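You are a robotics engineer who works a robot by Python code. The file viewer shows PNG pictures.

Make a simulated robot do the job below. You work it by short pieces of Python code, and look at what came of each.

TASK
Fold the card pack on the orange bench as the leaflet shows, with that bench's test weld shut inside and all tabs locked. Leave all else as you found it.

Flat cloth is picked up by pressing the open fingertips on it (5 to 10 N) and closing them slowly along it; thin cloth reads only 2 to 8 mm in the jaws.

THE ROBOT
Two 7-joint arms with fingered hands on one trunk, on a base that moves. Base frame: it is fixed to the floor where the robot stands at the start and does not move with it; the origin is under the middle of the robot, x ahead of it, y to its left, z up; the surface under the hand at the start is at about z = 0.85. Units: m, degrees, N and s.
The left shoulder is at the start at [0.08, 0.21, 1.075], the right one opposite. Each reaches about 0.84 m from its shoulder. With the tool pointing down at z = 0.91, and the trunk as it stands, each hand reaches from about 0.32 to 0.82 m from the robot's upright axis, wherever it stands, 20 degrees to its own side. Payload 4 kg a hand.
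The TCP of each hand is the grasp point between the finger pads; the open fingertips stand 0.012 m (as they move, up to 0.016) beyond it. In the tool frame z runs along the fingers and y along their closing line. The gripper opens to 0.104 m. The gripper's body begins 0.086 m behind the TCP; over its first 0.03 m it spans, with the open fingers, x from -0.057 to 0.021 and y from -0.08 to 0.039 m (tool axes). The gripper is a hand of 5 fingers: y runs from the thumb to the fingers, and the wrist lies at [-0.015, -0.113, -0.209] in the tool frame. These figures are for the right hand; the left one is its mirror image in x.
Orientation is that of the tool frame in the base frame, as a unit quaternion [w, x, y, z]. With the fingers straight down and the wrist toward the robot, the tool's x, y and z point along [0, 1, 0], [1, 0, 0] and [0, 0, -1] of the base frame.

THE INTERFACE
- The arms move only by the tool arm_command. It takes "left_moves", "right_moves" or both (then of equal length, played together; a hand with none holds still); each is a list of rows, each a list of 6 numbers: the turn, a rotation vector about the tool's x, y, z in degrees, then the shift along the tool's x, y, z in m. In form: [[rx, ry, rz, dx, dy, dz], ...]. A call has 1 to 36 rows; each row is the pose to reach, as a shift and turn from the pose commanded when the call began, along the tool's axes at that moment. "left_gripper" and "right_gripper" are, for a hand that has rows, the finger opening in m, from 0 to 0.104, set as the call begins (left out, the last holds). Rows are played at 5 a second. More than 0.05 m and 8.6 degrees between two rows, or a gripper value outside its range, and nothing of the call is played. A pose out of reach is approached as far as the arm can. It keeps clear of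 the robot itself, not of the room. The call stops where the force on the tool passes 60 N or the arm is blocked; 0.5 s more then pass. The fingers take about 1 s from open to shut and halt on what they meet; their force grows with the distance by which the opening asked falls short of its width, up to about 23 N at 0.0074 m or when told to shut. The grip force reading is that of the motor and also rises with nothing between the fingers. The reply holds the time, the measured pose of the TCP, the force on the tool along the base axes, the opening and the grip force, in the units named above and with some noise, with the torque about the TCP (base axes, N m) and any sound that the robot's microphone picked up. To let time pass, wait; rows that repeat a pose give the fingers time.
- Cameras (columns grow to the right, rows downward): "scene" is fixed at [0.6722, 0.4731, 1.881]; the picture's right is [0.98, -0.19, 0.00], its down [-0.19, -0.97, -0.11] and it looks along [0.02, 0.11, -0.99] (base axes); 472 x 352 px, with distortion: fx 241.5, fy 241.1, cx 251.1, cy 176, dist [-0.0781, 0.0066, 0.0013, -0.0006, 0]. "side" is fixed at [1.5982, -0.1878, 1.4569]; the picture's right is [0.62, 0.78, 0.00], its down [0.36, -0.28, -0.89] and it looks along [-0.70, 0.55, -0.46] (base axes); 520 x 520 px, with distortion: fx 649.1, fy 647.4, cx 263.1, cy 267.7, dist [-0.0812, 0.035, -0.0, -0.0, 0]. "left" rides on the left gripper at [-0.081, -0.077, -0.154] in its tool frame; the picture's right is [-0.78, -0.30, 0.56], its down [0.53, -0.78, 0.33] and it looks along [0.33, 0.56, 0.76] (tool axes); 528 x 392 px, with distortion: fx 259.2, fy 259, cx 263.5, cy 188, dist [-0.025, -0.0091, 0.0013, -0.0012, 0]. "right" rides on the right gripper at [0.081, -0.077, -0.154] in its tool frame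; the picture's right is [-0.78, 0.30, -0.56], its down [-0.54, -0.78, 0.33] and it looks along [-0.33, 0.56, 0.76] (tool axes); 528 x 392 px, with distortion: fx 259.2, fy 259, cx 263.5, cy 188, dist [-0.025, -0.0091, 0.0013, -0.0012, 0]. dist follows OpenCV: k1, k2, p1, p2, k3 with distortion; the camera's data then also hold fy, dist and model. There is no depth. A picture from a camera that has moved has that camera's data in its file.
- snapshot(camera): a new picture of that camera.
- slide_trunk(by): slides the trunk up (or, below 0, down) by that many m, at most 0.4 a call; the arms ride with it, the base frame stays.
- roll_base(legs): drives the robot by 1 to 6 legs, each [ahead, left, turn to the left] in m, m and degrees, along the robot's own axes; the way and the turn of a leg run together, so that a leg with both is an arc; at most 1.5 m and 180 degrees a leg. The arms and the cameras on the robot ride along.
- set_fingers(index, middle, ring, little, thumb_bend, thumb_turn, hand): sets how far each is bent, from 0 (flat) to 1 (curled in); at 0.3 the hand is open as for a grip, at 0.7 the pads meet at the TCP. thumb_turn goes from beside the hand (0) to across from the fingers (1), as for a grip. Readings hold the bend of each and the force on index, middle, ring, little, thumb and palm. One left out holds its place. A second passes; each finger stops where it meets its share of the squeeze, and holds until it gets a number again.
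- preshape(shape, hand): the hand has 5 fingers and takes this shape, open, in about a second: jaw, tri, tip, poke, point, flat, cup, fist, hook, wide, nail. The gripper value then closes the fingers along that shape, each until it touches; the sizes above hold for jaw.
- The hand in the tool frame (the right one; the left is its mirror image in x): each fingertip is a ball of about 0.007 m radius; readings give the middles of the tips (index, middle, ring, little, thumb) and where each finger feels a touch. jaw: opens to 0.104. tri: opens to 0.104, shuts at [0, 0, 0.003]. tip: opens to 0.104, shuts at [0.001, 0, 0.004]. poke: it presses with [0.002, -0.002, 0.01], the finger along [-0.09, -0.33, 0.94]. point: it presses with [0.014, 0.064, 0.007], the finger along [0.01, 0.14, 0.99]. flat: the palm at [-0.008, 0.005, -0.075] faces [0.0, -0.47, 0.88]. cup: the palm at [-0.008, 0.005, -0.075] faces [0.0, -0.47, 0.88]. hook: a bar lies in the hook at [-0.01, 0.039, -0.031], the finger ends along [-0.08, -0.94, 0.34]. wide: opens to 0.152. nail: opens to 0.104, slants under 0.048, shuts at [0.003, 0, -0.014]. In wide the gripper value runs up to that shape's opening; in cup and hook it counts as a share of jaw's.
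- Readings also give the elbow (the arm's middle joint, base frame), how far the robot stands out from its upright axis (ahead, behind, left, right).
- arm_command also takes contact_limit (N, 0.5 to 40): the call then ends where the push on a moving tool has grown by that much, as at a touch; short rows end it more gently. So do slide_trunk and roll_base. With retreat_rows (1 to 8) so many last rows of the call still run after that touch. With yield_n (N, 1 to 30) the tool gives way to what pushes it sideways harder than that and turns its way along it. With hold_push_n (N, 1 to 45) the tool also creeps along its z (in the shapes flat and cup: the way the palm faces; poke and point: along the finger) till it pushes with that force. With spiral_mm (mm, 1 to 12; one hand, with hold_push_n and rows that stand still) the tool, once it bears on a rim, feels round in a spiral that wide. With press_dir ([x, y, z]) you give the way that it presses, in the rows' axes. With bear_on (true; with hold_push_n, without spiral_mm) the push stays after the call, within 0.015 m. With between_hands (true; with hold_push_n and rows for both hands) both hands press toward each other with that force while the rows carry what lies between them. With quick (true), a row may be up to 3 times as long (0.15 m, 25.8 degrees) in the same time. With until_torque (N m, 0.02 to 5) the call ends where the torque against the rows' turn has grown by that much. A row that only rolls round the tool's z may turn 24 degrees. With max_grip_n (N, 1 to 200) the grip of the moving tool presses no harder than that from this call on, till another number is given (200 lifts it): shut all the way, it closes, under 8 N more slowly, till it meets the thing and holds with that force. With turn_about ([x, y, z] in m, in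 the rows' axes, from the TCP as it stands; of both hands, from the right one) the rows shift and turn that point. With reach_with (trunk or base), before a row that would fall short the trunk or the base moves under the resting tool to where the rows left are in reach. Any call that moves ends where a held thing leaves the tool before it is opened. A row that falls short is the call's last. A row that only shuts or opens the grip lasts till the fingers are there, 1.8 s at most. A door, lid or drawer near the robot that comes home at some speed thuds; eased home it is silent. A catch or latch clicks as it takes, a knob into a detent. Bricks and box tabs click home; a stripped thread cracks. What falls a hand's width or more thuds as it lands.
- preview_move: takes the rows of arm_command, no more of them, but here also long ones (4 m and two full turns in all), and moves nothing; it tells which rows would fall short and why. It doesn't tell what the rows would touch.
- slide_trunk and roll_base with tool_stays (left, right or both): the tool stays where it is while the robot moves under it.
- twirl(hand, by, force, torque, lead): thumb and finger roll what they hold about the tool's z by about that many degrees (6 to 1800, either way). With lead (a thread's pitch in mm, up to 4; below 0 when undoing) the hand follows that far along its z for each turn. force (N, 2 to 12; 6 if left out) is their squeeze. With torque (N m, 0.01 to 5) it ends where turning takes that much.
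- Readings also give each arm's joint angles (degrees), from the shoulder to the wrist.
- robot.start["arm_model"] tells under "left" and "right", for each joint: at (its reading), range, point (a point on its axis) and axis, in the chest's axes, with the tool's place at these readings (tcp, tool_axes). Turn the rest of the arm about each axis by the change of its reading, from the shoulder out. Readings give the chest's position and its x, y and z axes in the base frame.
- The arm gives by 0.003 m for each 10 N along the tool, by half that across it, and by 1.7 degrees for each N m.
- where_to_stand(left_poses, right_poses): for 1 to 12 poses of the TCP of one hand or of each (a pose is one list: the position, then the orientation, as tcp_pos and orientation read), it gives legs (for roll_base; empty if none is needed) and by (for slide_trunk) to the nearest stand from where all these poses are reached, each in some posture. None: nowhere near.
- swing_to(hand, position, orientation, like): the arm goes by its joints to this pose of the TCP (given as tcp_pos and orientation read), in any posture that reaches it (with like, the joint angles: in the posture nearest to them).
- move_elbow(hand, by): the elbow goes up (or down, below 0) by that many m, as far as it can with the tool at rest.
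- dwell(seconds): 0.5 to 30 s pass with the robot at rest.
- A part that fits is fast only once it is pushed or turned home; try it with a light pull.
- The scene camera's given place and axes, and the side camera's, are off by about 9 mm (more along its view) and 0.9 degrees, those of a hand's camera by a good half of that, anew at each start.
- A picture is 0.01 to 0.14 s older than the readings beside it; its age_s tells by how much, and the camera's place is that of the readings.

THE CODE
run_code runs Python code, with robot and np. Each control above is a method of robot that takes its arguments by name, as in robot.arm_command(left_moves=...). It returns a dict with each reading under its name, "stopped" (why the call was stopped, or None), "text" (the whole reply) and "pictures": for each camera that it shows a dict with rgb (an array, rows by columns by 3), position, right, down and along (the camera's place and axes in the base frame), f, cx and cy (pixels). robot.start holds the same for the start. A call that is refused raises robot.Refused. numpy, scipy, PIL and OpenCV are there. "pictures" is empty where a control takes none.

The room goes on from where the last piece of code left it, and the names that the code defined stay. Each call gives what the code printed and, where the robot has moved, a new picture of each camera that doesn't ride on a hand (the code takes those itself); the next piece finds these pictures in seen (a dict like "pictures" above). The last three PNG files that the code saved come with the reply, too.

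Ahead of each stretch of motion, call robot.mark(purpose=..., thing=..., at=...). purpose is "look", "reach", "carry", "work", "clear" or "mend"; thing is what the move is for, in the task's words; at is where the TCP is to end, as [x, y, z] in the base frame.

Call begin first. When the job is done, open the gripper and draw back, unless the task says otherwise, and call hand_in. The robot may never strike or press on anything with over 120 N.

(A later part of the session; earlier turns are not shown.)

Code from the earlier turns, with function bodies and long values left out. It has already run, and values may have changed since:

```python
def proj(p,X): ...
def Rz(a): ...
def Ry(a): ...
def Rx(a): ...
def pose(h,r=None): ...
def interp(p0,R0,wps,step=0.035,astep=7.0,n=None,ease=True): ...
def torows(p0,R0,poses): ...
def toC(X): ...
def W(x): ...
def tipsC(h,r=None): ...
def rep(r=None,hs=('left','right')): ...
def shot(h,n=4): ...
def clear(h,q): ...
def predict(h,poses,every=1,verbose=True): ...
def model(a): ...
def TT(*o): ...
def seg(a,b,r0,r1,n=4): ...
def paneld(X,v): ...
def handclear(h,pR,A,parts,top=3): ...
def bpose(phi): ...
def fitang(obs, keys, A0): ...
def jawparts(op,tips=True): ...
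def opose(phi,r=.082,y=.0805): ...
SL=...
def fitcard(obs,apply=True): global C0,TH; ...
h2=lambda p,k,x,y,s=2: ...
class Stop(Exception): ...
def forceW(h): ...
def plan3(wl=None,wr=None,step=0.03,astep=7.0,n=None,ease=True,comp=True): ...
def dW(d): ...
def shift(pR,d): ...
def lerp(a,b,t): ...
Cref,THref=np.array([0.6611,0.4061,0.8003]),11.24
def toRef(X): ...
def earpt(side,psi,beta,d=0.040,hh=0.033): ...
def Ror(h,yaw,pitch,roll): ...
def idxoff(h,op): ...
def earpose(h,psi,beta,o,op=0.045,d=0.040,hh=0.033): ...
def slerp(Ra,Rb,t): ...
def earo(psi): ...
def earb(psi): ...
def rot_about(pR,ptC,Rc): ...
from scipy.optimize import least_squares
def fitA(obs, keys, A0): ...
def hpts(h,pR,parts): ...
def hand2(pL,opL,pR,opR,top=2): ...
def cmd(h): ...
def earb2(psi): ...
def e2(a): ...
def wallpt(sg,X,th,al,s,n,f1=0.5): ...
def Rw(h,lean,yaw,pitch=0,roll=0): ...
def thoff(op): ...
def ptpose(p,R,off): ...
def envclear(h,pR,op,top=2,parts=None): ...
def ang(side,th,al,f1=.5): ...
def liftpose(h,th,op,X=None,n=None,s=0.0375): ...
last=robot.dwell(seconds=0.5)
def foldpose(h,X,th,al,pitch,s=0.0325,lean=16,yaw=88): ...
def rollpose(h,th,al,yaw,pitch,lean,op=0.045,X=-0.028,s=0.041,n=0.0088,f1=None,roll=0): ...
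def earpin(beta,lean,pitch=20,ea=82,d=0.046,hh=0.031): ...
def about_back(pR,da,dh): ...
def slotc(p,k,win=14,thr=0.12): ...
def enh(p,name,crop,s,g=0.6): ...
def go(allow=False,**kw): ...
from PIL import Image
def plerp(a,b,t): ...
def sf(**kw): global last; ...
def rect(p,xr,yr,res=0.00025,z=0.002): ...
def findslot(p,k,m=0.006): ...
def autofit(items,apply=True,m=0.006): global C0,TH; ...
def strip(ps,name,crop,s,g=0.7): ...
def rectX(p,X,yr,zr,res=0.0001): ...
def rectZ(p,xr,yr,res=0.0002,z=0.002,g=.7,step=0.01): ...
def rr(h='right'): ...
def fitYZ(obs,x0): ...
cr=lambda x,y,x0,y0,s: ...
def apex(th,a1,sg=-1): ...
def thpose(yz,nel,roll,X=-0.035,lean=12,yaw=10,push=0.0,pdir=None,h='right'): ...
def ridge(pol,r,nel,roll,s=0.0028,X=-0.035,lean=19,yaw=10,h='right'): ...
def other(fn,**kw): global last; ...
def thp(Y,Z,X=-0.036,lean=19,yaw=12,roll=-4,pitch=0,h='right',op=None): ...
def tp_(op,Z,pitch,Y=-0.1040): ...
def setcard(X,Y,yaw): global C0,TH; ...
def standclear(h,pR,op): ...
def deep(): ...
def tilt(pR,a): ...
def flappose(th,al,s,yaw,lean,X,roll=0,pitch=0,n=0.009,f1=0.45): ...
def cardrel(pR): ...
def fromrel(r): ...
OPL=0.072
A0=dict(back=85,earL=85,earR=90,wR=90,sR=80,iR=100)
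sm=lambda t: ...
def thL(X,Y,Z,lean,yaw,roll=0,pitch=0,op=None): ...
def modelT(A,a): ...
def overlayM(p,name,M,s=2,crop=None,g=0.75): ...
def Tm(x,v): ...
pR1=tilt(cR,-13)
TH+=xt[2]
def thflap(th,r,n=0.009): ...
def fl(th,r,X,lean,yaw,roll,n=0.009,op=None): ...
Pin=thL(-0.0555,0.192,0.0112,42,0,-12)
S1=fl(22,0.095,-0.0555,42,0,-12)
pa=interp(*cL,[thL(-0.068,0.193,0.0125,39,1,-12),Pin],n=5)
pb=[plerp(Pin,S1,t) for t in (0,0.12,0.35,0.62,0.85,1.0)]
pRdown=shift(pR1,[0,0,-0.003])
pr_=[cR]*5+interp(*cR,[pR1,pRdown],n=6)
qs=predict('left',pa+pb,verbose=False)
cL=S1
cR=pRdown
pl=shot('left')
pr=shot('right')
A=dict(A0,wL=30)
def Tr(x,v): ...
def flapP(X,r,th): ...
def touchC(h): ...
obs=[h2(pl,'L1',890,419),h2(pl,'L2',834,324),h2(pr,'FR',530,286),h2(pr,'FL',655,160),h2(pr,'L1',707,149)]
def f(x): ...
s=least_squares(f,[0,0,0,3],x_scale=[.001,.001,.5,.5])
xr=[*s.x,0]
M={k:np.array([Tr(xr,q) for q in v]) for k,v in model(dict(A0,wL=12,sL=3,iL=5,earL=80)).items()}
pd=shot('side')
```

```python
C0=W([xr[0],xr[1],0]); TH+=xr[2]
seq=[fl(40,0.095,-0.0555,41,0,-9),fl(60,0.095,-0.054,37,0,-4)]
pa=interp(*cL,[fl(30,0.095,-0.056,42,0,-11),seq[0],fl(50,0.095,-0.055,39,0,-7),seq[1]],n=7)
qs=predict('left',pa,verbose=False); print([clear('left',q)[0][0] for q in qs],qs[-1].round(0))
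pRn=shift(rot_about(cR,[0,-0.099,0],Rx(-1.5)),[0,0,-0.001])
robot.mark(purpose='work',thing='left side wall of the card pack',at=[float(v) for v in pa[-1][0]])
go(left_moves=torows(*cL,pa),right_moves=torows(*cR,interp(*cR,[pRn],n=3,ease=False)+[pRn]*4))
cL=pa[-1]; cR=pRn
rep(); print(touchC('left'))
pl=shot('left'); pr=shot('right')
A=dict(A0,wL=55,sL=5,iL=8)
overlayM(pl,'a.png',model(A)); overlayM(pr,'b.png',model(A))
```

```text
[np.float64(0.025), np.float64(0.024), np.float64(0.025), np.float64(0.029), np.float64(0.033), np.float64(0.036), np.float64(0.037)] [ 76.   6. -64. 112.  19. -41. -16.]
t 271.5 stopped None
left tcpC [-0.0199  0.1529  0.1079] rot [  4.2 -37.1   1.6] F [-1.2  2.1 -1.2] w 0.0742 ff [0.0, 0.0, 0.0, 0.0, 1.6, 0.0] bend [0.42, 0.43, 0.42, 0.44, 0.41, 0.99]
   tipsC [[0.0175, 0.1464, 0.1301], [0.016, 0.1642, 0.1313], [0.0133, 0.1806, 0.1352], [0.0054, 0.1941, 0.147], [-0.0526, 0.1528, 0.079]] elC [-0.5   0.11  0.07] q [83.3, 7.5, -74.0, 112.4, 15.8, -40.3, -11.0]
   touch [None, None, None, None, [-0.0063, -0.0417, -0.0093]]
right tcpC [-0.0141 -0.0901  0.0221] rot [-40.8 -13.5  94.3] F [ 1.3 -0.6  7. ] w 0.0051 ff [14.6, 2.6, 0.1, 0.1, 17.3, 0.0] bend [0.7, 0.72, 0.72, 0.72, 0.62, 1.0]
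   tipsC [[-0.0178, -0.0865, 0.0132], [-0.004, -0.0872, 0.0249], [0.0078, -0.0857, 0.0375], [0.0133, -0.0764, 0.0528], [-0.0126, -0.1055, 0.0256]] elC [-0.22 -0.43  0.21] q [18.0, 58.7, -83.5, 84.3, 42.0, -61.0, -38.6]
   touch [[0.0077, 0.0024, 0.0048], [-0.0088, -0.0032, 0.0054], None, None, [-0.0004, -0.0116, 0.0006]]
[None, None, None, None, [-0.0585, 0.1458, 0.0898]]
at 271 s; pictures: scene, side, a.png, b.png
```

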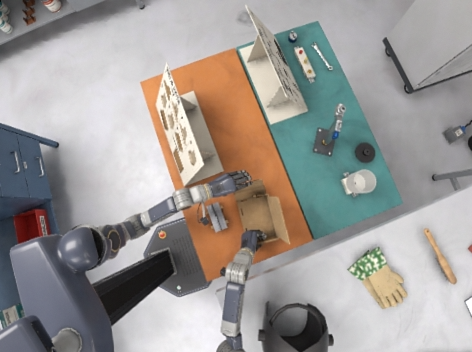

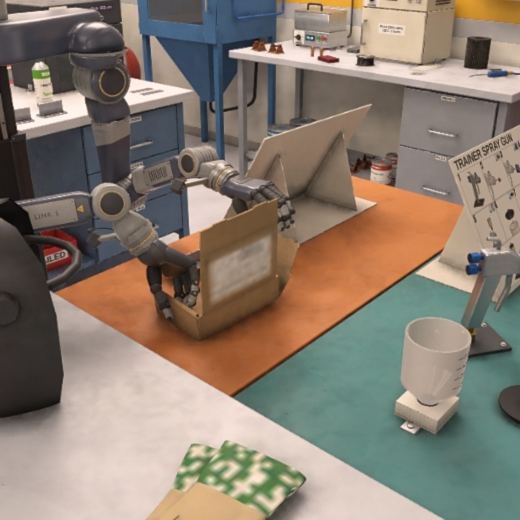

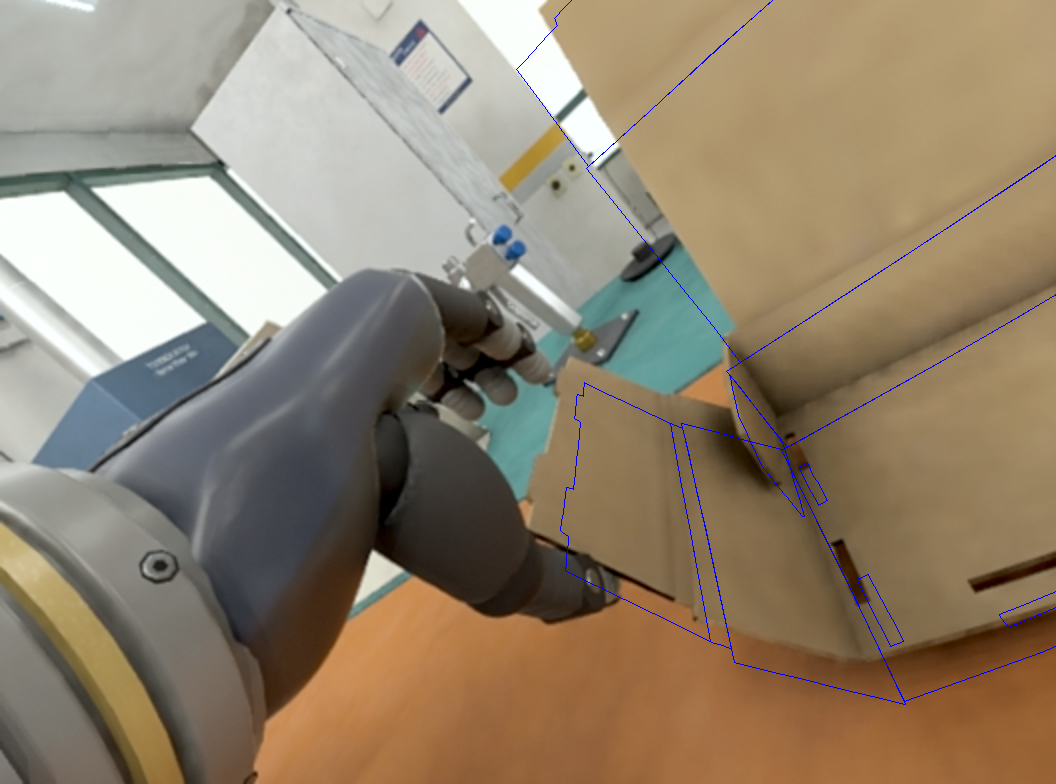

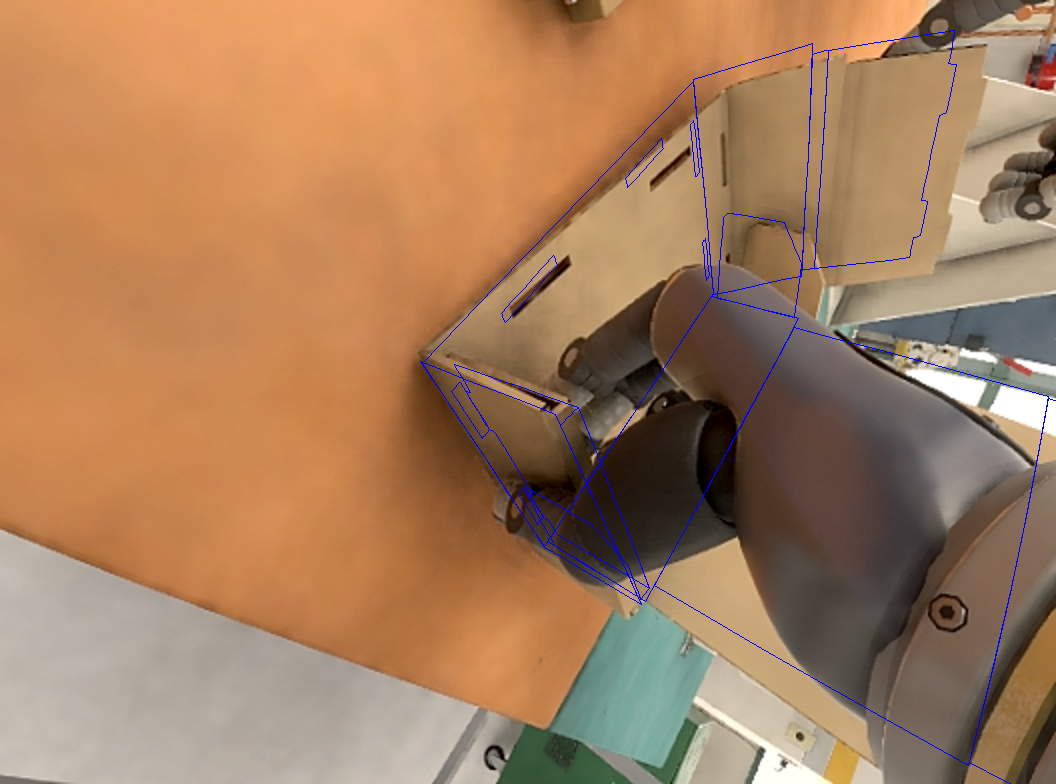

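```python
obs=[h2(pl,'L1',851,571),h2(pl,'L2',797,451),h2(pr,'FR',540,287),h2(pr,'FL',671,168),h2(pr,'L1',724,159)]
def f(x): return np.concatenate([proj(p,W(Tr([*x,0],SL[k] if isinstance(k,str) else k)))[0]-[u,v] for p,k,u,v in obs])
s=least_squares(f,[0,0,0,3],x_scale=[.001,.001,.5,.5]); print(s.x.round(4),s.fun.round(1)); xr=[*s.x,0]
M={k:np.array([Tr(xr,q) for q in v]) for k,v in model(dict(A0,wL=45,sL=4,iL=6,earL=80)).items()}
pd=shot('side')
overlayM(pl,'a.png',M); overlayM(pr,'b.png',M); enh(pr,'c.png',(190,150,350,320),5)
```

```text
[ 0.0014 -0.0006 -2.2606  4.682 ] [ 0.4 -0.1  0.   0.4  0.4 -0.2 -0.1  0.1  0.4  0.3]
at 271 s; pictures: a.png, b.png, c.png
```

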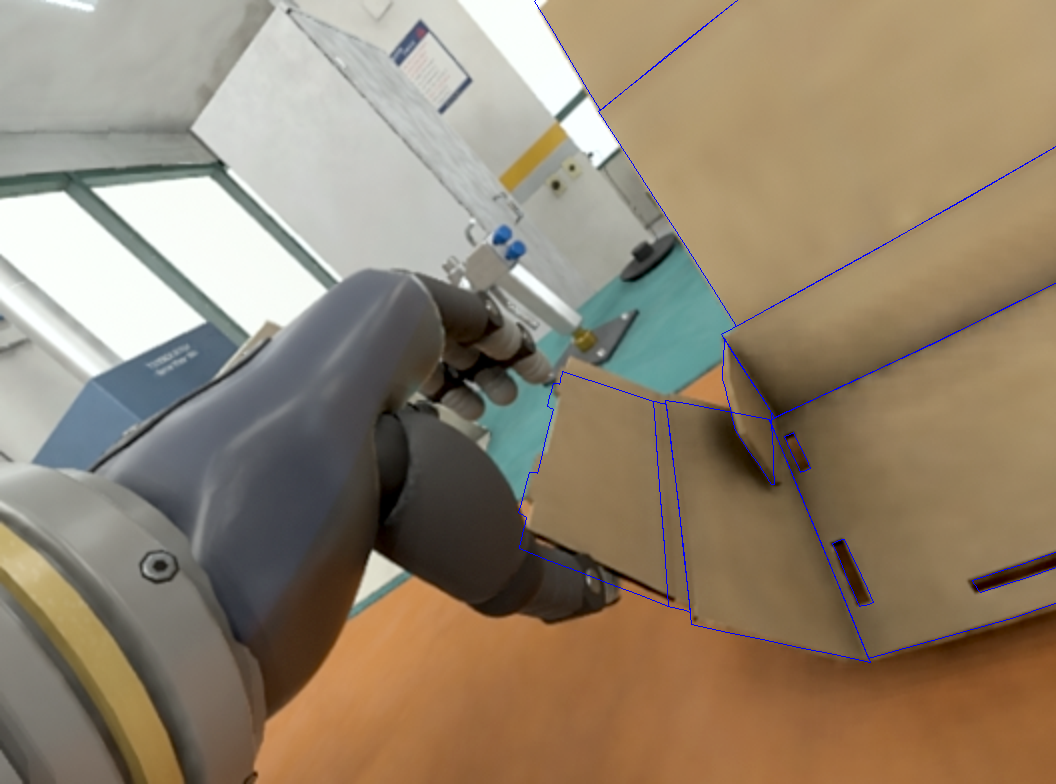

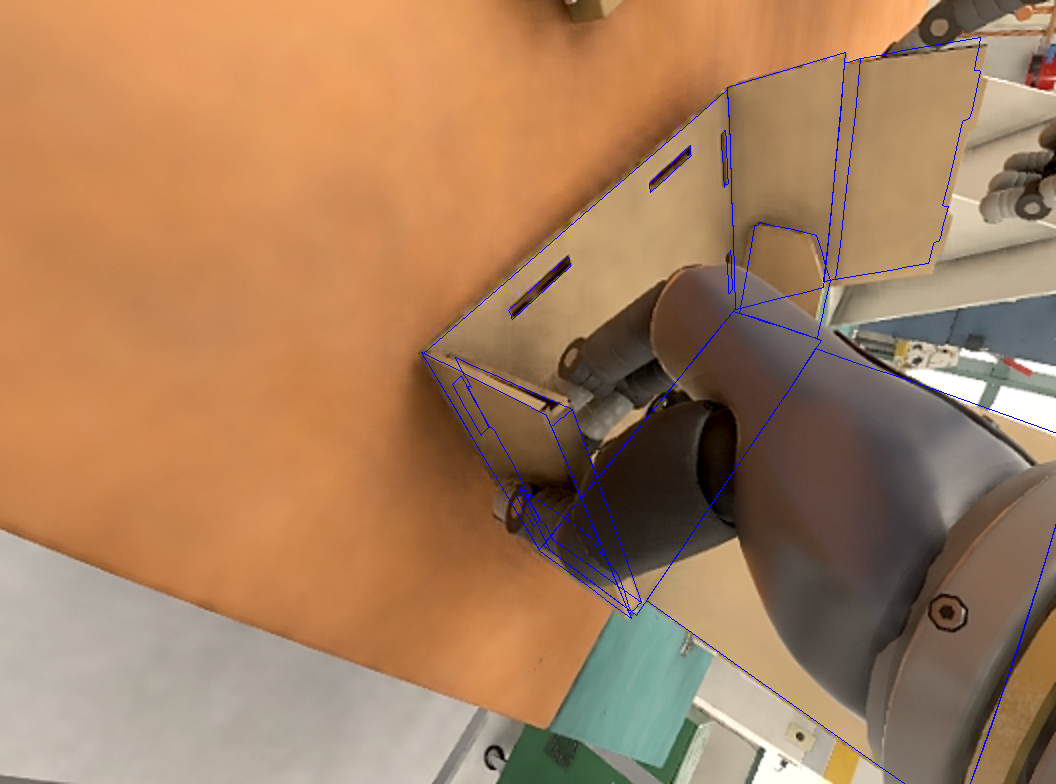

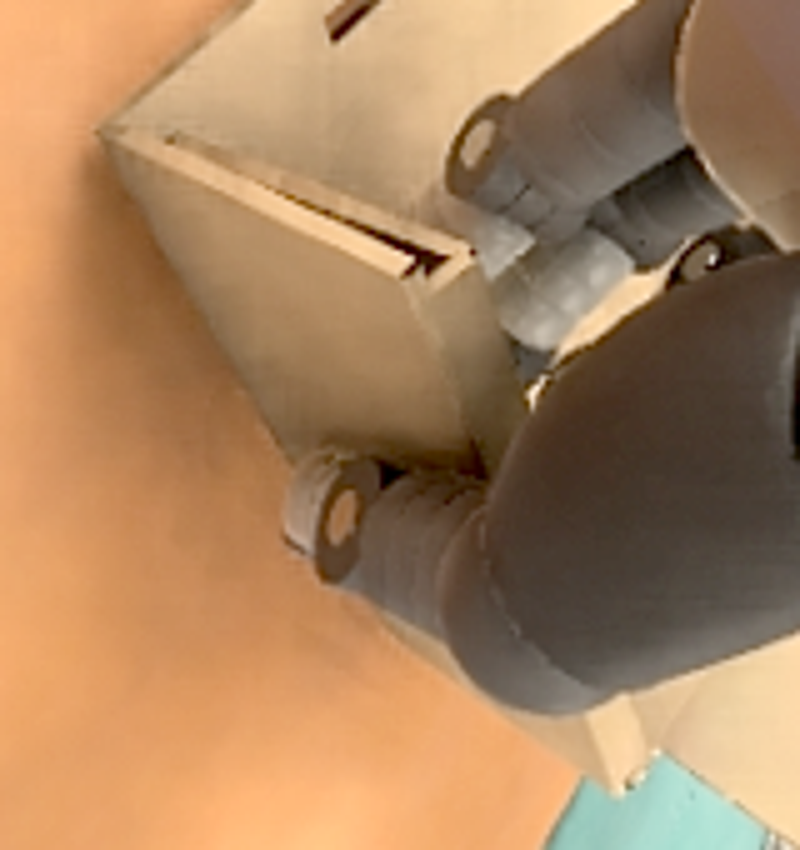

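```python
C0=W([xr[0],xr[1],0]); TH+=xr[2]; print(toRef(C0),TH-THref, tipsC('left')[4], toC(cL[0]+cL[1]@thoff(OPL)))
ws=[fl(70,0.089,-0.0615,34,-3,0),fl(80,0.083,-0.059,31,-5,3),fl(87,0.080,-0.055,28,-6,4),thL(-0.051,0.1090,0.065,23,-5,4),thL(-0.050,0.1082,0.048,19.5,-4,4)]
As=[dict(A0,wL=60,sL=6,iL=10),dict(A0,wL=72,sL=6,iL=10),dict(A0,wL=81,sL=5,iL=8),dict(A0,wL=88,sL=2,iL=3,earL=90),dict(A0,wL=90,sL=1,iL=2,earL=90)]
qs=predict('left',ws,verbose=False)
for w,A,q in zip(ws,As,qs):
    print(q.round(0),clear('left',q)[0],handclear('left',w,A,jawparts(OPL),4),'idx',toC(w[0]+w[1]@idxoff('left',OPL)).round(4))
```

```text
[0.0285 0.0103 0.    ] -7.22760568352933 [-0.06    0.1511  0.079 ] [-0.0614  0.1515  0.0788]
[ 79.  13. -72. 112.  20. -45.  -4.] (np.float64(0.038), 'wrist', 'stand') [(-0.006, 'th', 'iL'), (0.019, 'idx_tip', 'iL'), (0.021, 'mid_tip', 'iL'), (0.033, 'ring_tip', 'iL')] idx [0.0113 0.1355 0.1295]
[ 72.  17. -69. 111.  19. -49.   4.] (np.float64(0.047), 'wrist', 'stand') [(-0.004, 'th', 'iL'), (0.008, 'idx_tip', 'iL'), (0.018, 'mid_tip', 'iL'), (0.025, 'idx_up', 'iL')] idx [0.0163 0.1228 0.1252]
[ 67.  20. -67. 110.  17. -52.  11.] (np.float64(0.056), 'wrist', 'stand') [(-0.003, 'th', 'iL'), (0.005, 'idx_tip', 'iL'), (0.019, 'idx_up', 'iL'), (0.021, 'mid_tip', 'iL')] idx [0.0225 0.1142 0.1203]
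[ 62.  24. -66. 107.  17. -56.  14.] (np.float64(0.057), 'wrist', 'stand') [(0.001, 'th', 'iL'), (0.005, 'idx_tip', 'iL'), (0.008, 'idx_up', 'iL'), (0.022, 'mid_tip', 'iL')] idx [0.0297 0.1105 0.098 ]
[ 61.  26. -66. 103.  19. -57.  14.] (np.float64(0.057), 'wrist', 'stand') [(0.002, 'th', 'wL'), (0.004, 'idx_tip', 'iL'), (0.006, 'idx_up', 'iL'), (0.02, 'mid_tip', 'iL')] idx [0.0325 0.1082 0.0762]
at 271 s; pictures: none, as the robot has not moved
```

```python
ws=[fl(70,0.089,-0.0605,34,-7,4),fl(80,0.083,-0.0585,31,-7,6),fl(87,0.080,-0.055,28,-6,5),thL(-0.051,0.1090,0.065,23,-5,4),thL(-0.050,0.1082,0.048,19.5,-4,4)]
pa=interp(*cL,ws,n=12)
qs=predict('left',pa,verbose=False); print([clear('left',q)[0][0] for q in qs])
robot.mark(purpose='work',thing='left side wall of the card pack',at=[float(v) for v in pa[-1][0]])
go(left_moves=torows(*cL,pa))
cL=pa[-1]
rep(); print(touchC('left'))
pl=shot('left'); pr=shot('right')
A=dict(A0,wL=89,sL=1,iL=2,earL=90)
overlayM(pl,'a.png',model(A)); overlayM(pr,'b.png',model(A))
```

```text
[np.float64(0.036), np.float64(0.035), np.float64(0.033), np.float64(0.031), np.float64(0.029), np.float64(0.037), np.float64(0.045), np.float64(0.053), np.float64(0.055), np.float64(0.057), np.float64(0.057), np.float64(0.057)]
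t 274.4 stopped None
left tcpC [-0.0076  0.1131  0.0631] rot [ -4.6 -19.1   3.4] F [-0.   0.9  0.7] w 0.0748 ff [0.1, 0.1, 0.0, 0.0, 1.4, 0.0] bend [0.42, 0.43, 0.42, 0.43, 0.41, 0.98]
   tipsC [[0.0349, 0.109, 0.0737], [0.0336, 0.1268, 0.0723], [0.032, 0.1437, 0.0742], [0.0277, 0.1591, 0.0856], [-0.0482, 0.1081, 0.046]] elC [-0.45  0.18  0.09] q [60.4, 25.8, -65.4, 103.5, 18.3, -56.8, 13.9]
   touch [None, None, None, None, [-0.0169, -0.0369, -0.062]]
right tcpC [-0.0126 -0.0898  0.0209] rot [-41.1 -14.3  96.5] F [0.7 0.4 7.7] w 0.0054 ff [12.2, 3.2, 0.0, 0.0, 15.4, 0.0] bend [0.7, 0.71, 0.72, 0.72, 0.62, 1.0]
   tipsC [[-0.0177, -0.0866, 0.0127], [-0.0035, -0.0851, 0.0225], [0.0091, -0.0845, 0.0364], [0.0142, -0.0749, 0.0516], [-0.0108, -0.1048, 0.0241]] elC [-0.21 -0.43  0.21] q [17.8, 58.7, -83.5, 84.2, 41.9, -61.2, -38.5]
   touch [[0.0082, 0.0012, 0.0041], [-0.0092, -0.0026, 0.0037], None, None, [-0.0009, -0.0104, 0.001]]
[None, None, None, None, [-0.062, 0.0979, 0.1111]]
at 274 s; pictures: scene, side, a.png, b.png
```

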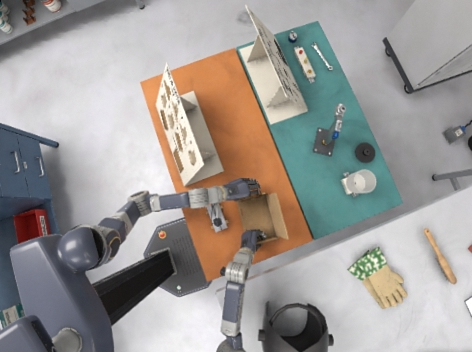

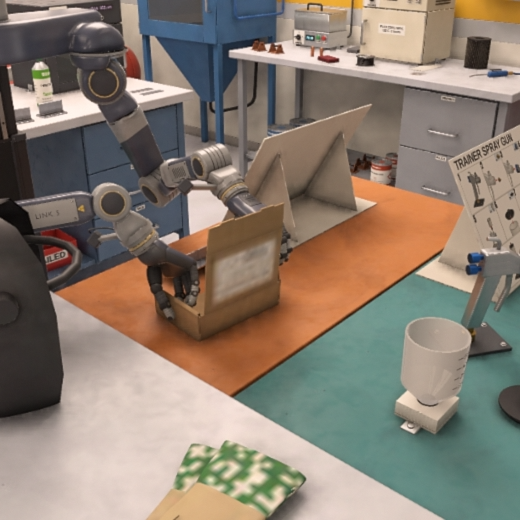

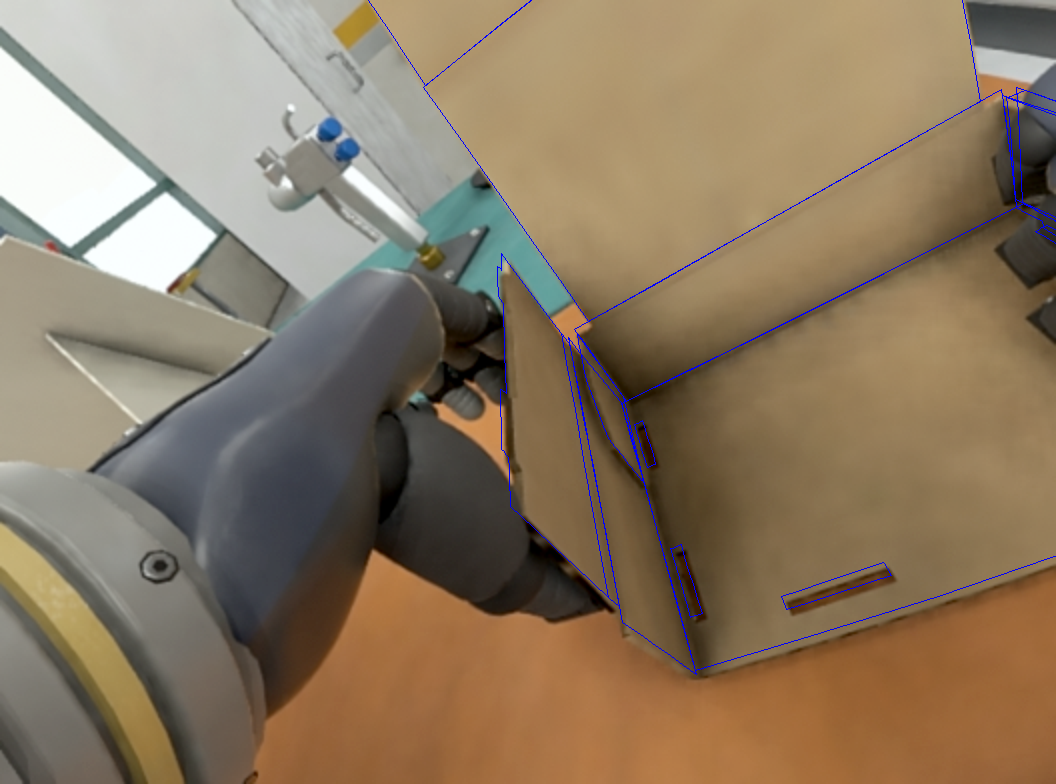

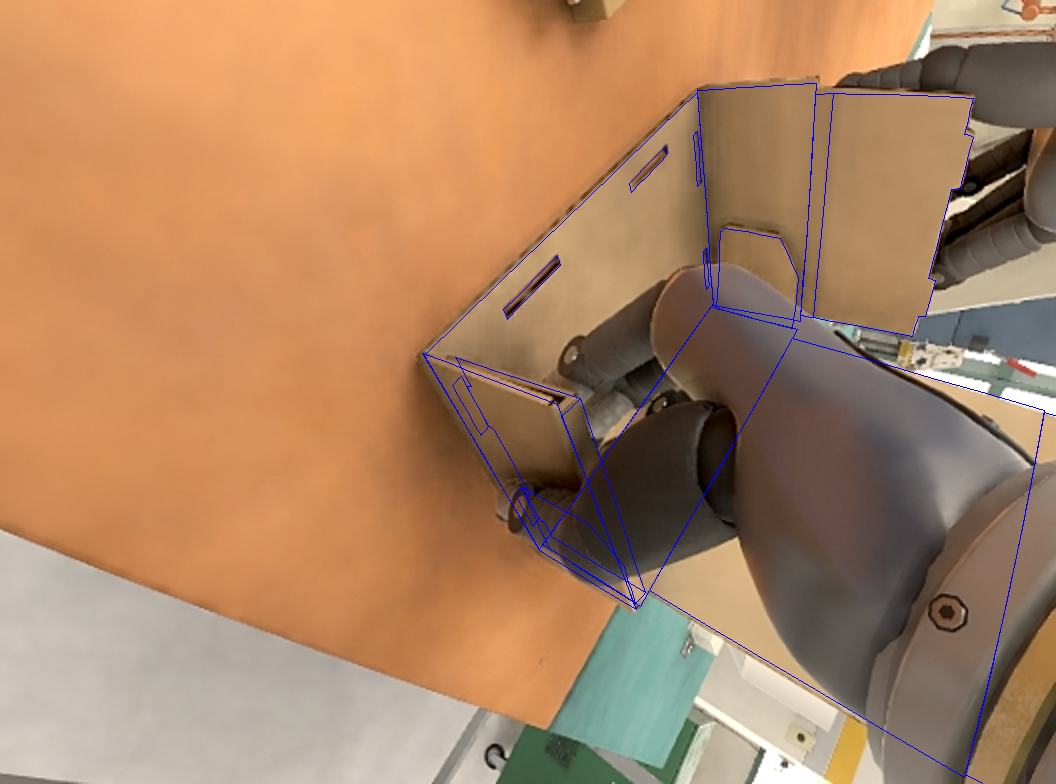

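```python
autofit([(pl,['FL','L1']),(pr,['FL','FR'])],True,0.005)
print(last['left_fingertips'],idxoff('left',OPL),thoff(OPL))
from scipy.optimize import brentq
def ixL(Y,Z,Yt=0.1085,X=0.0325,lean=19.5,roll=4,op=None):
    op=op or OPL
    def g(yaw):
        R=Rw('left',lean,yaw,0,roll); return Y+(R@(thoff(op)-idxoff('left',op)))[1]-Yt
    yaw=brentq(g,-20,60)
    return ptpose([X,Y,Z],Rw('left',lean,yaw,0,roll),idxoff('left',op))
def rollpt(al,s0=0.015,Y1=0.097,Z1=0.0552,c=0.0005):
    a=np.radians(al); Ls=0.0065+s0-0.007*a
    u=np.array([-np.sin(a),np.cos(a)]); n=np.array([np.cos(a),np.sin(a)])
    b=np.array([Y1,Z1])+Ls*u+0.0082*n; N=min(al/25,1)*0.105/Ls
    F=-N*n if al<=90 else np.array([0,-N/np.sin(a)])
    return b,b+c*F,N
for al in (0,10,20,45,70,90,105,120):
    b,cm,N=rollpt(al); p=ixL(*b,roll=4-6*al/120)
    A=dict(A0,wL=91,sL=al,iL=0,earL=90)
    print(al,b.round(4),cm.round(4),round(N,1),'thumb',toC(p[0]+p[1]@thoff(OPL)).round(4),handclear('left',p,A,jawparts(OPL),4))
_=predict('left',[ixL(*rollpt(al)[1],roll=4-6*al/120) for al in (10,45,90,120)])
print(tipsC('left')[0],toC(cL[0]+cL[1]@idxoff('left',OPL)))
```

```text
FL [-2.1 -0.6] score 0.25
L1 [-2.6 -1.6] score 0.22
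FL [-0.4  2.1] score 0.20
FR [-0.4  0.6] score 0.24
moved [-0.001   0.0007  0.6608] res mm [ 0.6  0.7  0.6  1.9 -1.1 -2.1 -0.1 -0.6]
C0 [0.686  0.4224 0.8003] TH 4.673201817984111
[[-0.007, 0.0432, 0.0043], [0.0109, 0.0428, 0.0039], [0.0276, 0.0431, 0.0004], [0.0422, 0.0439, -0.0127], [-0.0016, -0.0442, 0.0031]] [-0.006   0.0435  0.004 ] [ 0.     -0.0435  0.003 ]
0 [0.1052 0.0767] [0.1052 0.0767] 0.0 thumb [-0.0499  0.1085  0.0483] [(0.002, 'idx_tip', 'iL'), (0.002, 'th', 'iL'), (0.003, 'idx_up', 'iL'), (0.018, 'mid_tip', 'iL')]
10 [0.1016 0.0766] [0.1005 0.0764] 2.1 thumb [-0.0496  0.1085  0.0481] [(0.001, 'idx_tip', 'iL'), (0.003, 'th', 'wL'), (0.005, 'idx_up', 'iL'), (0.017, 'mid_tip', 'iL')]
20 [0.0982 0.0759] [0.0961 0.0752] 4.4 thumb [-0.0493  0.1085  0.0474] [(0.001, 'idx_tip', 'iL'), (0.003, 'th', 'wL'), (0.008, 'idx_up', 'iL'), (0.016, 'mid_tip', 'iL')]
45 [0.0915 0.0723] [0.0892 0.07  ] 6.6 thumb [-0.0483  0.1085  0.0442] [(0.001, 'idx_tip', 'iL'), (0.003, 'th', 'wL'), (0.012, 'mid_tip', 'sL'), (0.014, 'idx_up', 'iL')]
70 [0.0876 0.0673] [0.0863 0.0635] 8.1 thumb [-0.0476  0.1085  0.0398] [(0.0, 'idx_tip', 'iL'), (0.003, 'th', 'wL'), (0.007, 'mid_tip', 'sL'), (0.017, 'idx_up', 'iL')]
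90 [0.0865 0.0634] [0.0865 0.0584] 10.0 thumb [-0.0474  0.1085  0.0364] [(0.0, 'idx_tip', 'iL'), (0.003, 'mid_tip', 'wL'), (0.003, 'th', 'wL'), (0.018, 'idx_up', 'iL')]
105 [0.0865 0.0609] [0.0865 0.0546] 12.1 thumb [-0.0475  0.1085  0.0341] [(0.0, 'idx_tip', 'iL'), (0.001, 'mid_tip', 'wL'), (0.002, 'th', 'wL'), (0.017, 'ring_tip', 'wL')]
120 [0.087  0.0589] [0.087 0.05 ] 15.4 thumb [-0.0477  0.1085  0.0323] [(-0.0, 'idx_tip', 'sL'), (0.0, 'mid_tip', 'sL'), (0.002, 'th', 'wL'), (0.016, 'idx_up', 'sL')]
0 [-0.01   0.108  0.065] err 0.000 0.0 [ 62.  27. -67. 104.  22. -56.   9.] [(np.float64(0.055), 'wrist', 'stand'), (np.float64(0.066), 'fore', 'stand')]
1 [-0.008  0.102  0.059] err 0.000 0.0 [ 63.  29. -70. 102.  27. -54.   1.] [(np.float64(0.052), 'wrist', 'stand'), (np.float64(0.061), 'fore', 'stand')]
2 [-0.008  0.1    0.048] err 0.000 0.0 [ 63.  28. -71. 101.  24. -53.  -0.] [(np.float64(0.058), 'wrist', 'stand'), (np.float64(0.065), 'fore', 'stand')]
3 [-0.008  0.101  0.04 ] err 0.000 0.0 [ 63.  27. -72. 101.  21. -52.   0.] [(np.float64(0.062), 'wrist', 'stand'), (np.float64(0.069), 'fore', 'stand')]
[0.0371 0.1078 0.0737] [0.0348 0.1071 0.0762]
at 274 s; pictures: none, as the robot has not moved
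```

```python
off=np.array([0,0.002])
pa=[ixL(*(rollpt(al)[1]+off),roll=4-6*al/120) for al in (4,12,22,34,46,58,70,80)]
robot.mark(purpose='work',thing='left inner wall of the card pack: fold the top crease',at=[float(v) for v in pa[-1][0]])
sf(hand='left',middle=0.26)
go(left_moves=torows(*cL,pa))
cL=pa[-1]
rep(); print(touchC('left'))
pl=shot('left'); pr=shot('right')
A=dict(A0,wL=91,sL=60,iL=20,earL=90)
overlayM(pl,'a.png',model(A)); overlayM(pr,'b.png',model(A))
Image.fromarray(rectX(pl,-0.0645,(0.03,0.125),(-0.005,0.09),0.000125)).save('c.png')
```

```text
t 277.5 stopped None
left tcpC [-0.006   0.1052  0.0555] rot [  2.2 -20.3 -10. ] F [-0.8  5.8  5.3] w 0.0749 ff [7.6, 0.0, 0.0, 0.0, 0.0, 0.1] bend [0.41, 0.26, 0.42, 0.43, 0.42, 0.98]
   tipsC [[0.0368, 0.0953, 0.0683], [0.058, 0.1056, 0.0765], [0.0384, 0.1248, 0.0717], [0.0366, 0.1386, 0.0853], [-0.0448, 0.1124, 0.0376]] elC [-0.45  0.2   0.1 ] q [64.1, 29.0, -71.7, 102.0, 24.5, -52.4, 0.6]
   touch [[-0.0058, 0.0483, 0.0076], None, None, None, None]
right tcpC [-0.0121 -0.0913  0.0211] rot [-40.9 -13.6  95.9] F [ 0.4 -1.6  7.2] w 0.0046 ff [11.3, 2.3, 0.0, 0.1, 15.8, 0.1] bend [0.7, 0.71, 0.72, 0.72, 0.63, 1.0]
   tipsC [[-0.0151, -0.0886, 0.0126], [-0.0025, -0.0859, 0.0233], [0.0097, -0.0863, 0.0364], [0.015, -0.0766, 0.0516], [-0.0101, -0.1068, 0.0249]] elC [-0.21 -0.44  0.21] q [17.9, 58.8, -83.5, 84.2, 42.1, -61.4, -38.6]
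   touch [[0.0067, 0.0017, 0.0054], [-0.0092, -0.0032, 0.004], None, None, [-0.0005, -0.0113, 0.0009]]
[[0.0403, 0.091, 0.0645], None, None, None, None]
at 277 s; pictures: scene, side, a.png, b.png, c.png
```

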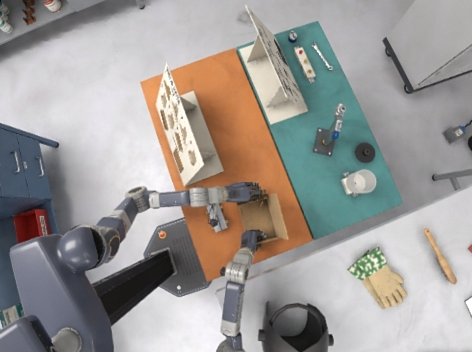

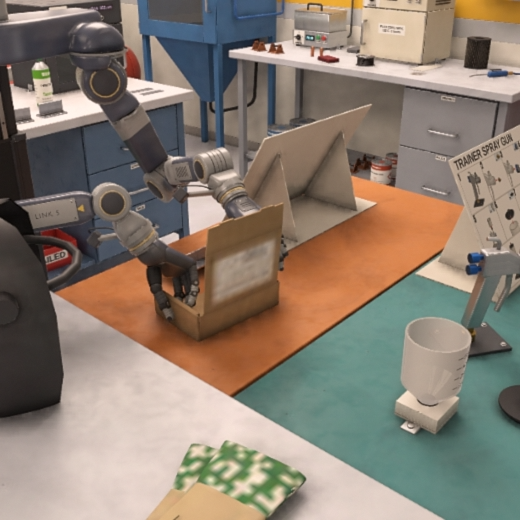

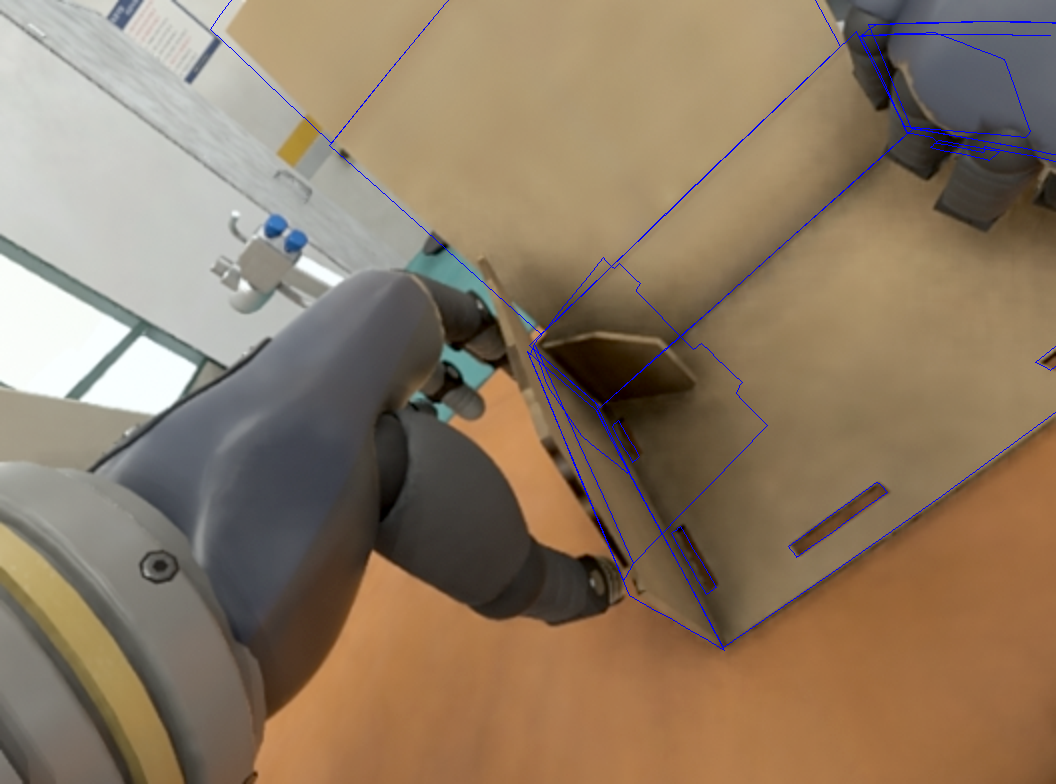

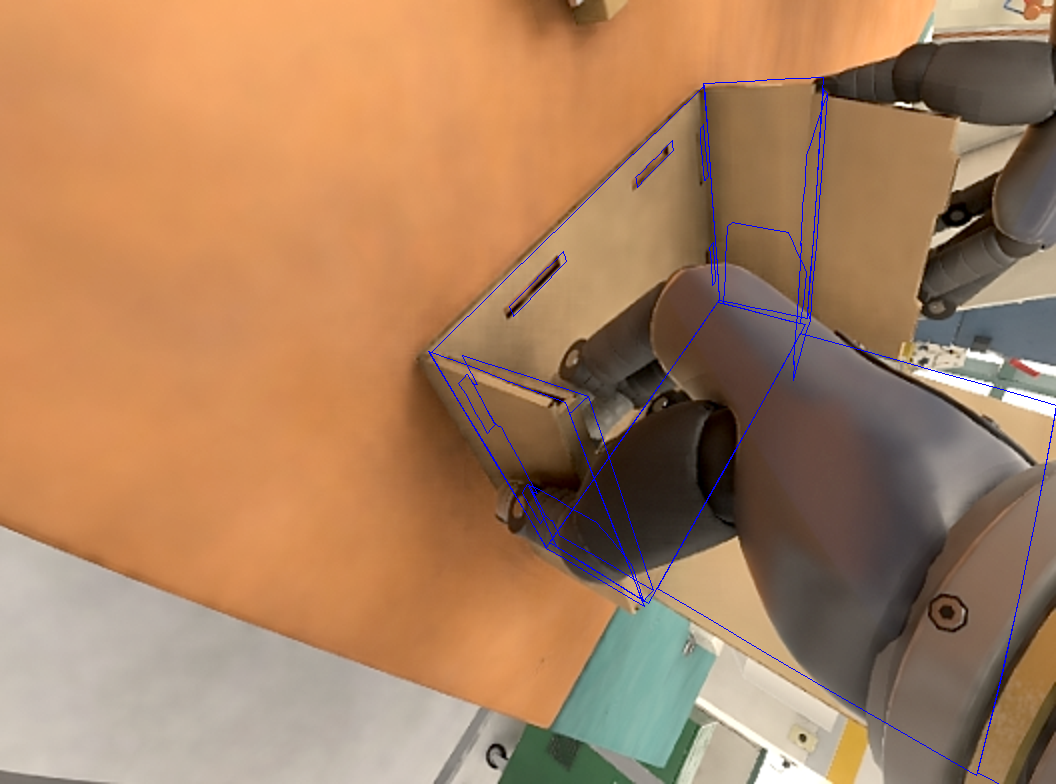

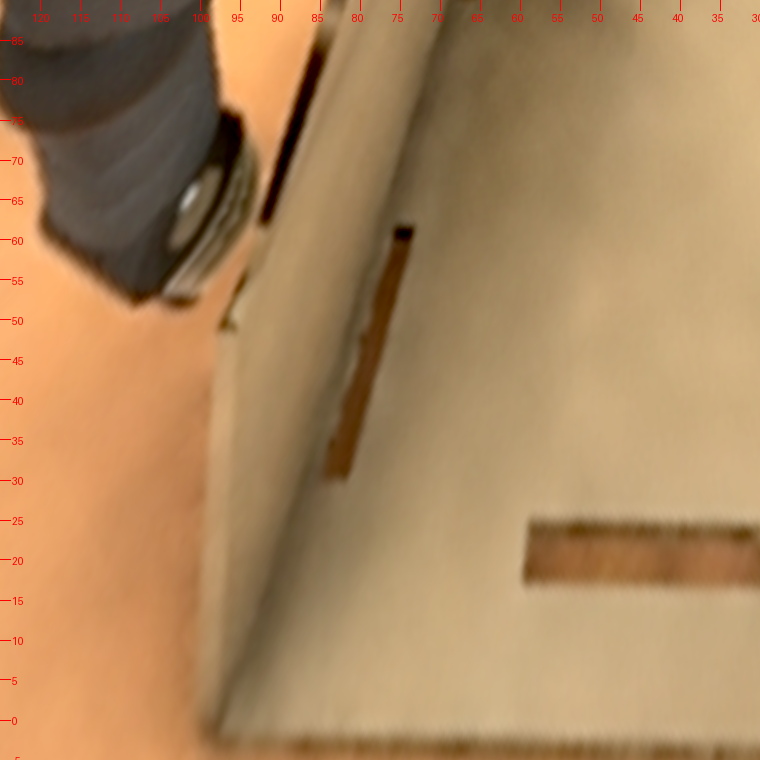

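```python
pts=[(0.096,0.0655,0.1080,1),(0.1055,0.070,0.1075,3),(0.1055,0.078,0.1075,3.5),(0.099,0.0795,0.1080,3),(0.091,0.079,0.1085,2.5),(0.0842,0.0775,0.1085,2),(0.0810,0.075,0.1085,1.5),(0.0788,0.072,0.1085,1),(0.0770,0.0693,0.1085,0.5),(0.0757,0.0666,0.1085,0)]
pa=[ixL(y,z,Yt=yt,roll=r) for y,z,yt,r in pts]
print(np.abs(np.diff(np.array([[0]*6]+torows(*cL,pa)),axis=0)).max(0))
robot.mark(purpose='mend',thing='left inner wall of the card pack: fold the top crease',at=[float(v) for v in pa[-1][0]])
go(left_moves=torows(*cL,pa))
cL=pa[-1]
rr('left'); print(touchC('left'))
pl=shot('left'); pr=shot('right')
A=dict(A0,wL=92,sL=45,iL=15,earL=100)
overlayM(pl,'a.png',model(A)); overlayM(pr,'b.png',model(A))
Image.fromarray(rectX(pl,-0.0645,(0.03,0.125),(-0.005,0.09),0.000125)).save('c.png')
```

```text
[0.1297 2.007  6.9859 0.0047 0.0026 0.0075]
t 279.9 left tcp [-0.005   0.0971  0.0607] F [0.2 3.5 3.8] ff [5.6, 0.0, 0.1, 0.0, 0.0, 0.1] bend [0.41, 0.26, 0.42, 0.43, 0.42, 0.98] w 0.0744
  tips [[0.0356, 0.081, 0.0729], [0.0586, 0.0887, 0.0812], [0.0415, 0.1103, 0.0773], [0.0415, 0.1237, 0.0915], [-0.0427, 0.1098, 0.0434]]
  touch [[-0.0069, 0.0488, 0.0113], None, None, None, None]
[[0.0405, 0.0757, 0.0653], None, None, None, None]
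at 280 s; pictures: scene, side, a.png, b.png, c.png
```

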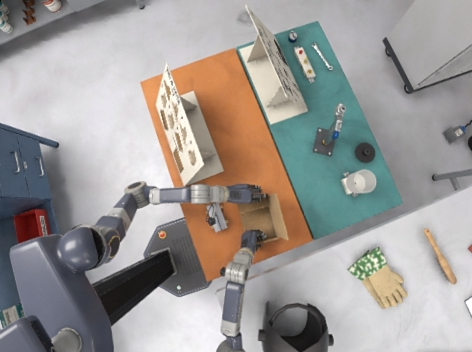

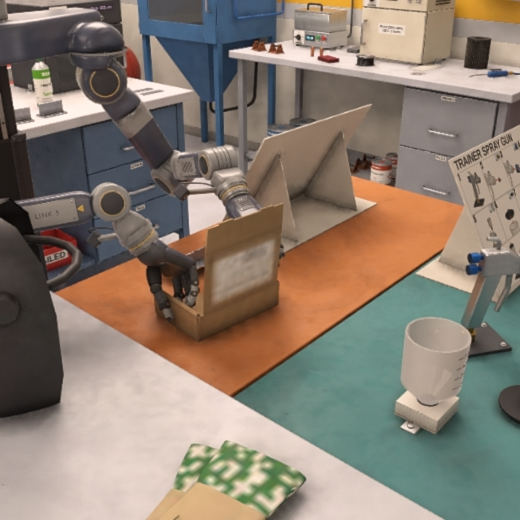

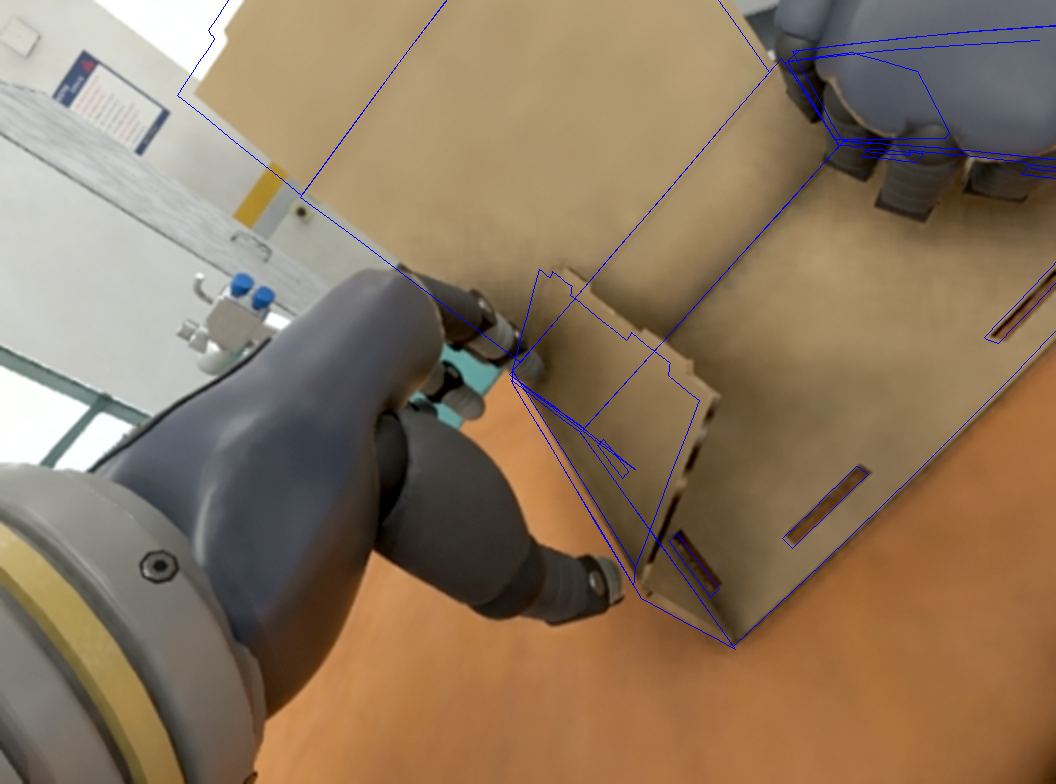

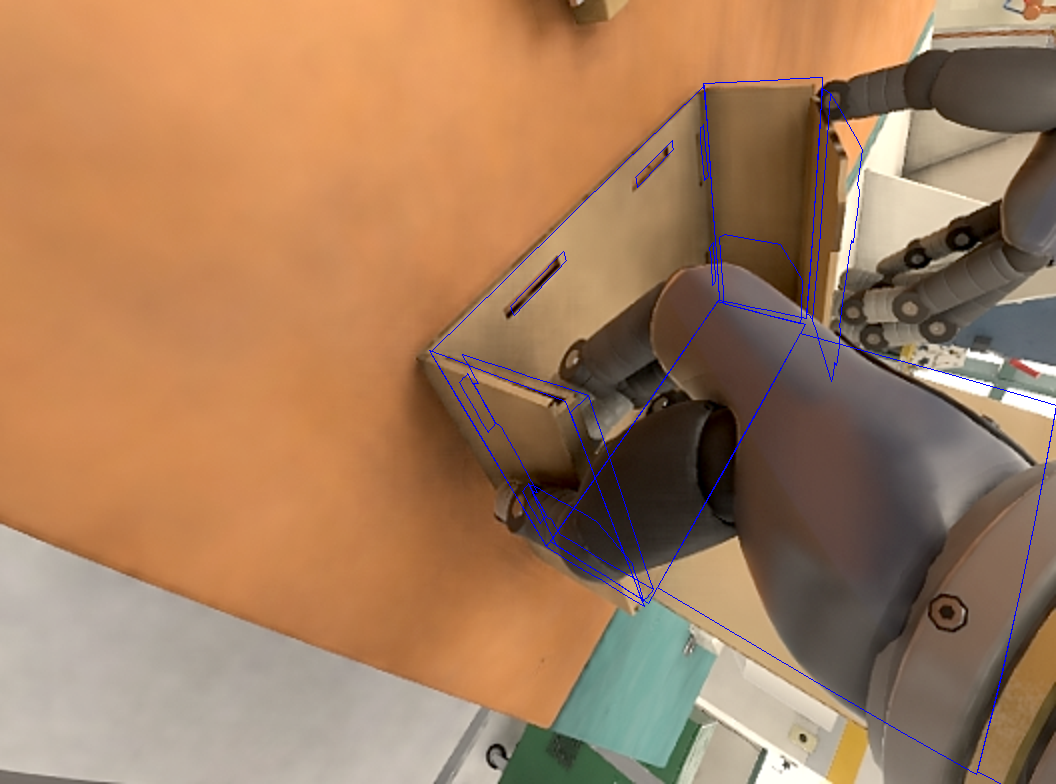

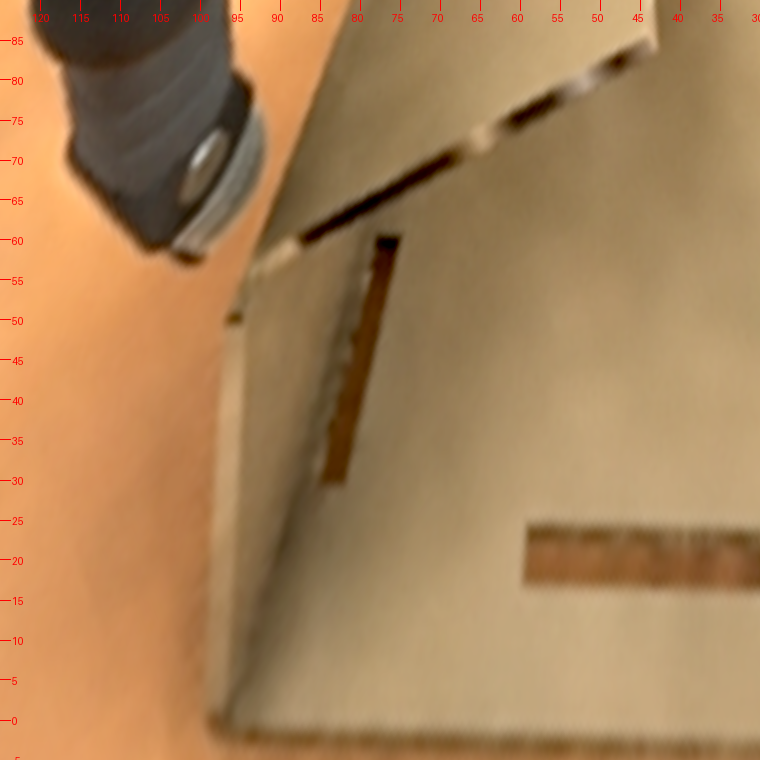

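```python
pts=[(0.0763,0.0640,0.1085,0),(0.0775,0.0612,0.1085,0),(0.0792,0.0587,0.1085,0),(0.0812,0.0565,0.1085,0)]
pa=[ixL(y,z,Yt=yt,roll=r) for y,z,yt,r in pts]
robot.mark(purpose='work',thing='left inner wall of the card pack: fold the top crease',at=[float(v) for v in pa[-1][0]])
go(left_moves=torows(*cL,pa))
cL=pa[-1]
rr('left'); print(touchC('left'))
pl=shot('left'); pr=shot('right')
A=dict(A0,wL=90,sL=82,iL=8,earL=90)
overlayM(pr,'a.png',model(A),5,(320,20,470,190)); enh(pr,'b.png',(320,20,470,190),5)
Image.fromarray(rectX(pl,-0.0645,(0.03,0.125),(-0.005,0.09),0.000125)).save('c.png')
```

```text
t 281.2 left tcp [-0.0077  0.0981  0.0503] F [-1.  -0.3  4.7] ff [5.1, 0.0, 0.0, 0.0, 0.0, 0.0] bend [0.4, 0.26, 0.42, 0.43, 0.42, 0.98] w 0.0769
  tips [[0.0355, 0.0806, 0.064], [0.0562, 0.0938, 0.0714], [0.038, 0.1143, 0.0668], [0.0371, 0.128, 0.0806], [-0.0459, 0.1082, 0.0325]]
  touch [[-0.0094, 0.0511, 0.0087], None, None, None, None]
[[0.0396, 0.0765, 0.0587], None, None, None, None]
at 281 s; pictures: scene, side, a.png, b.png, c.png
```

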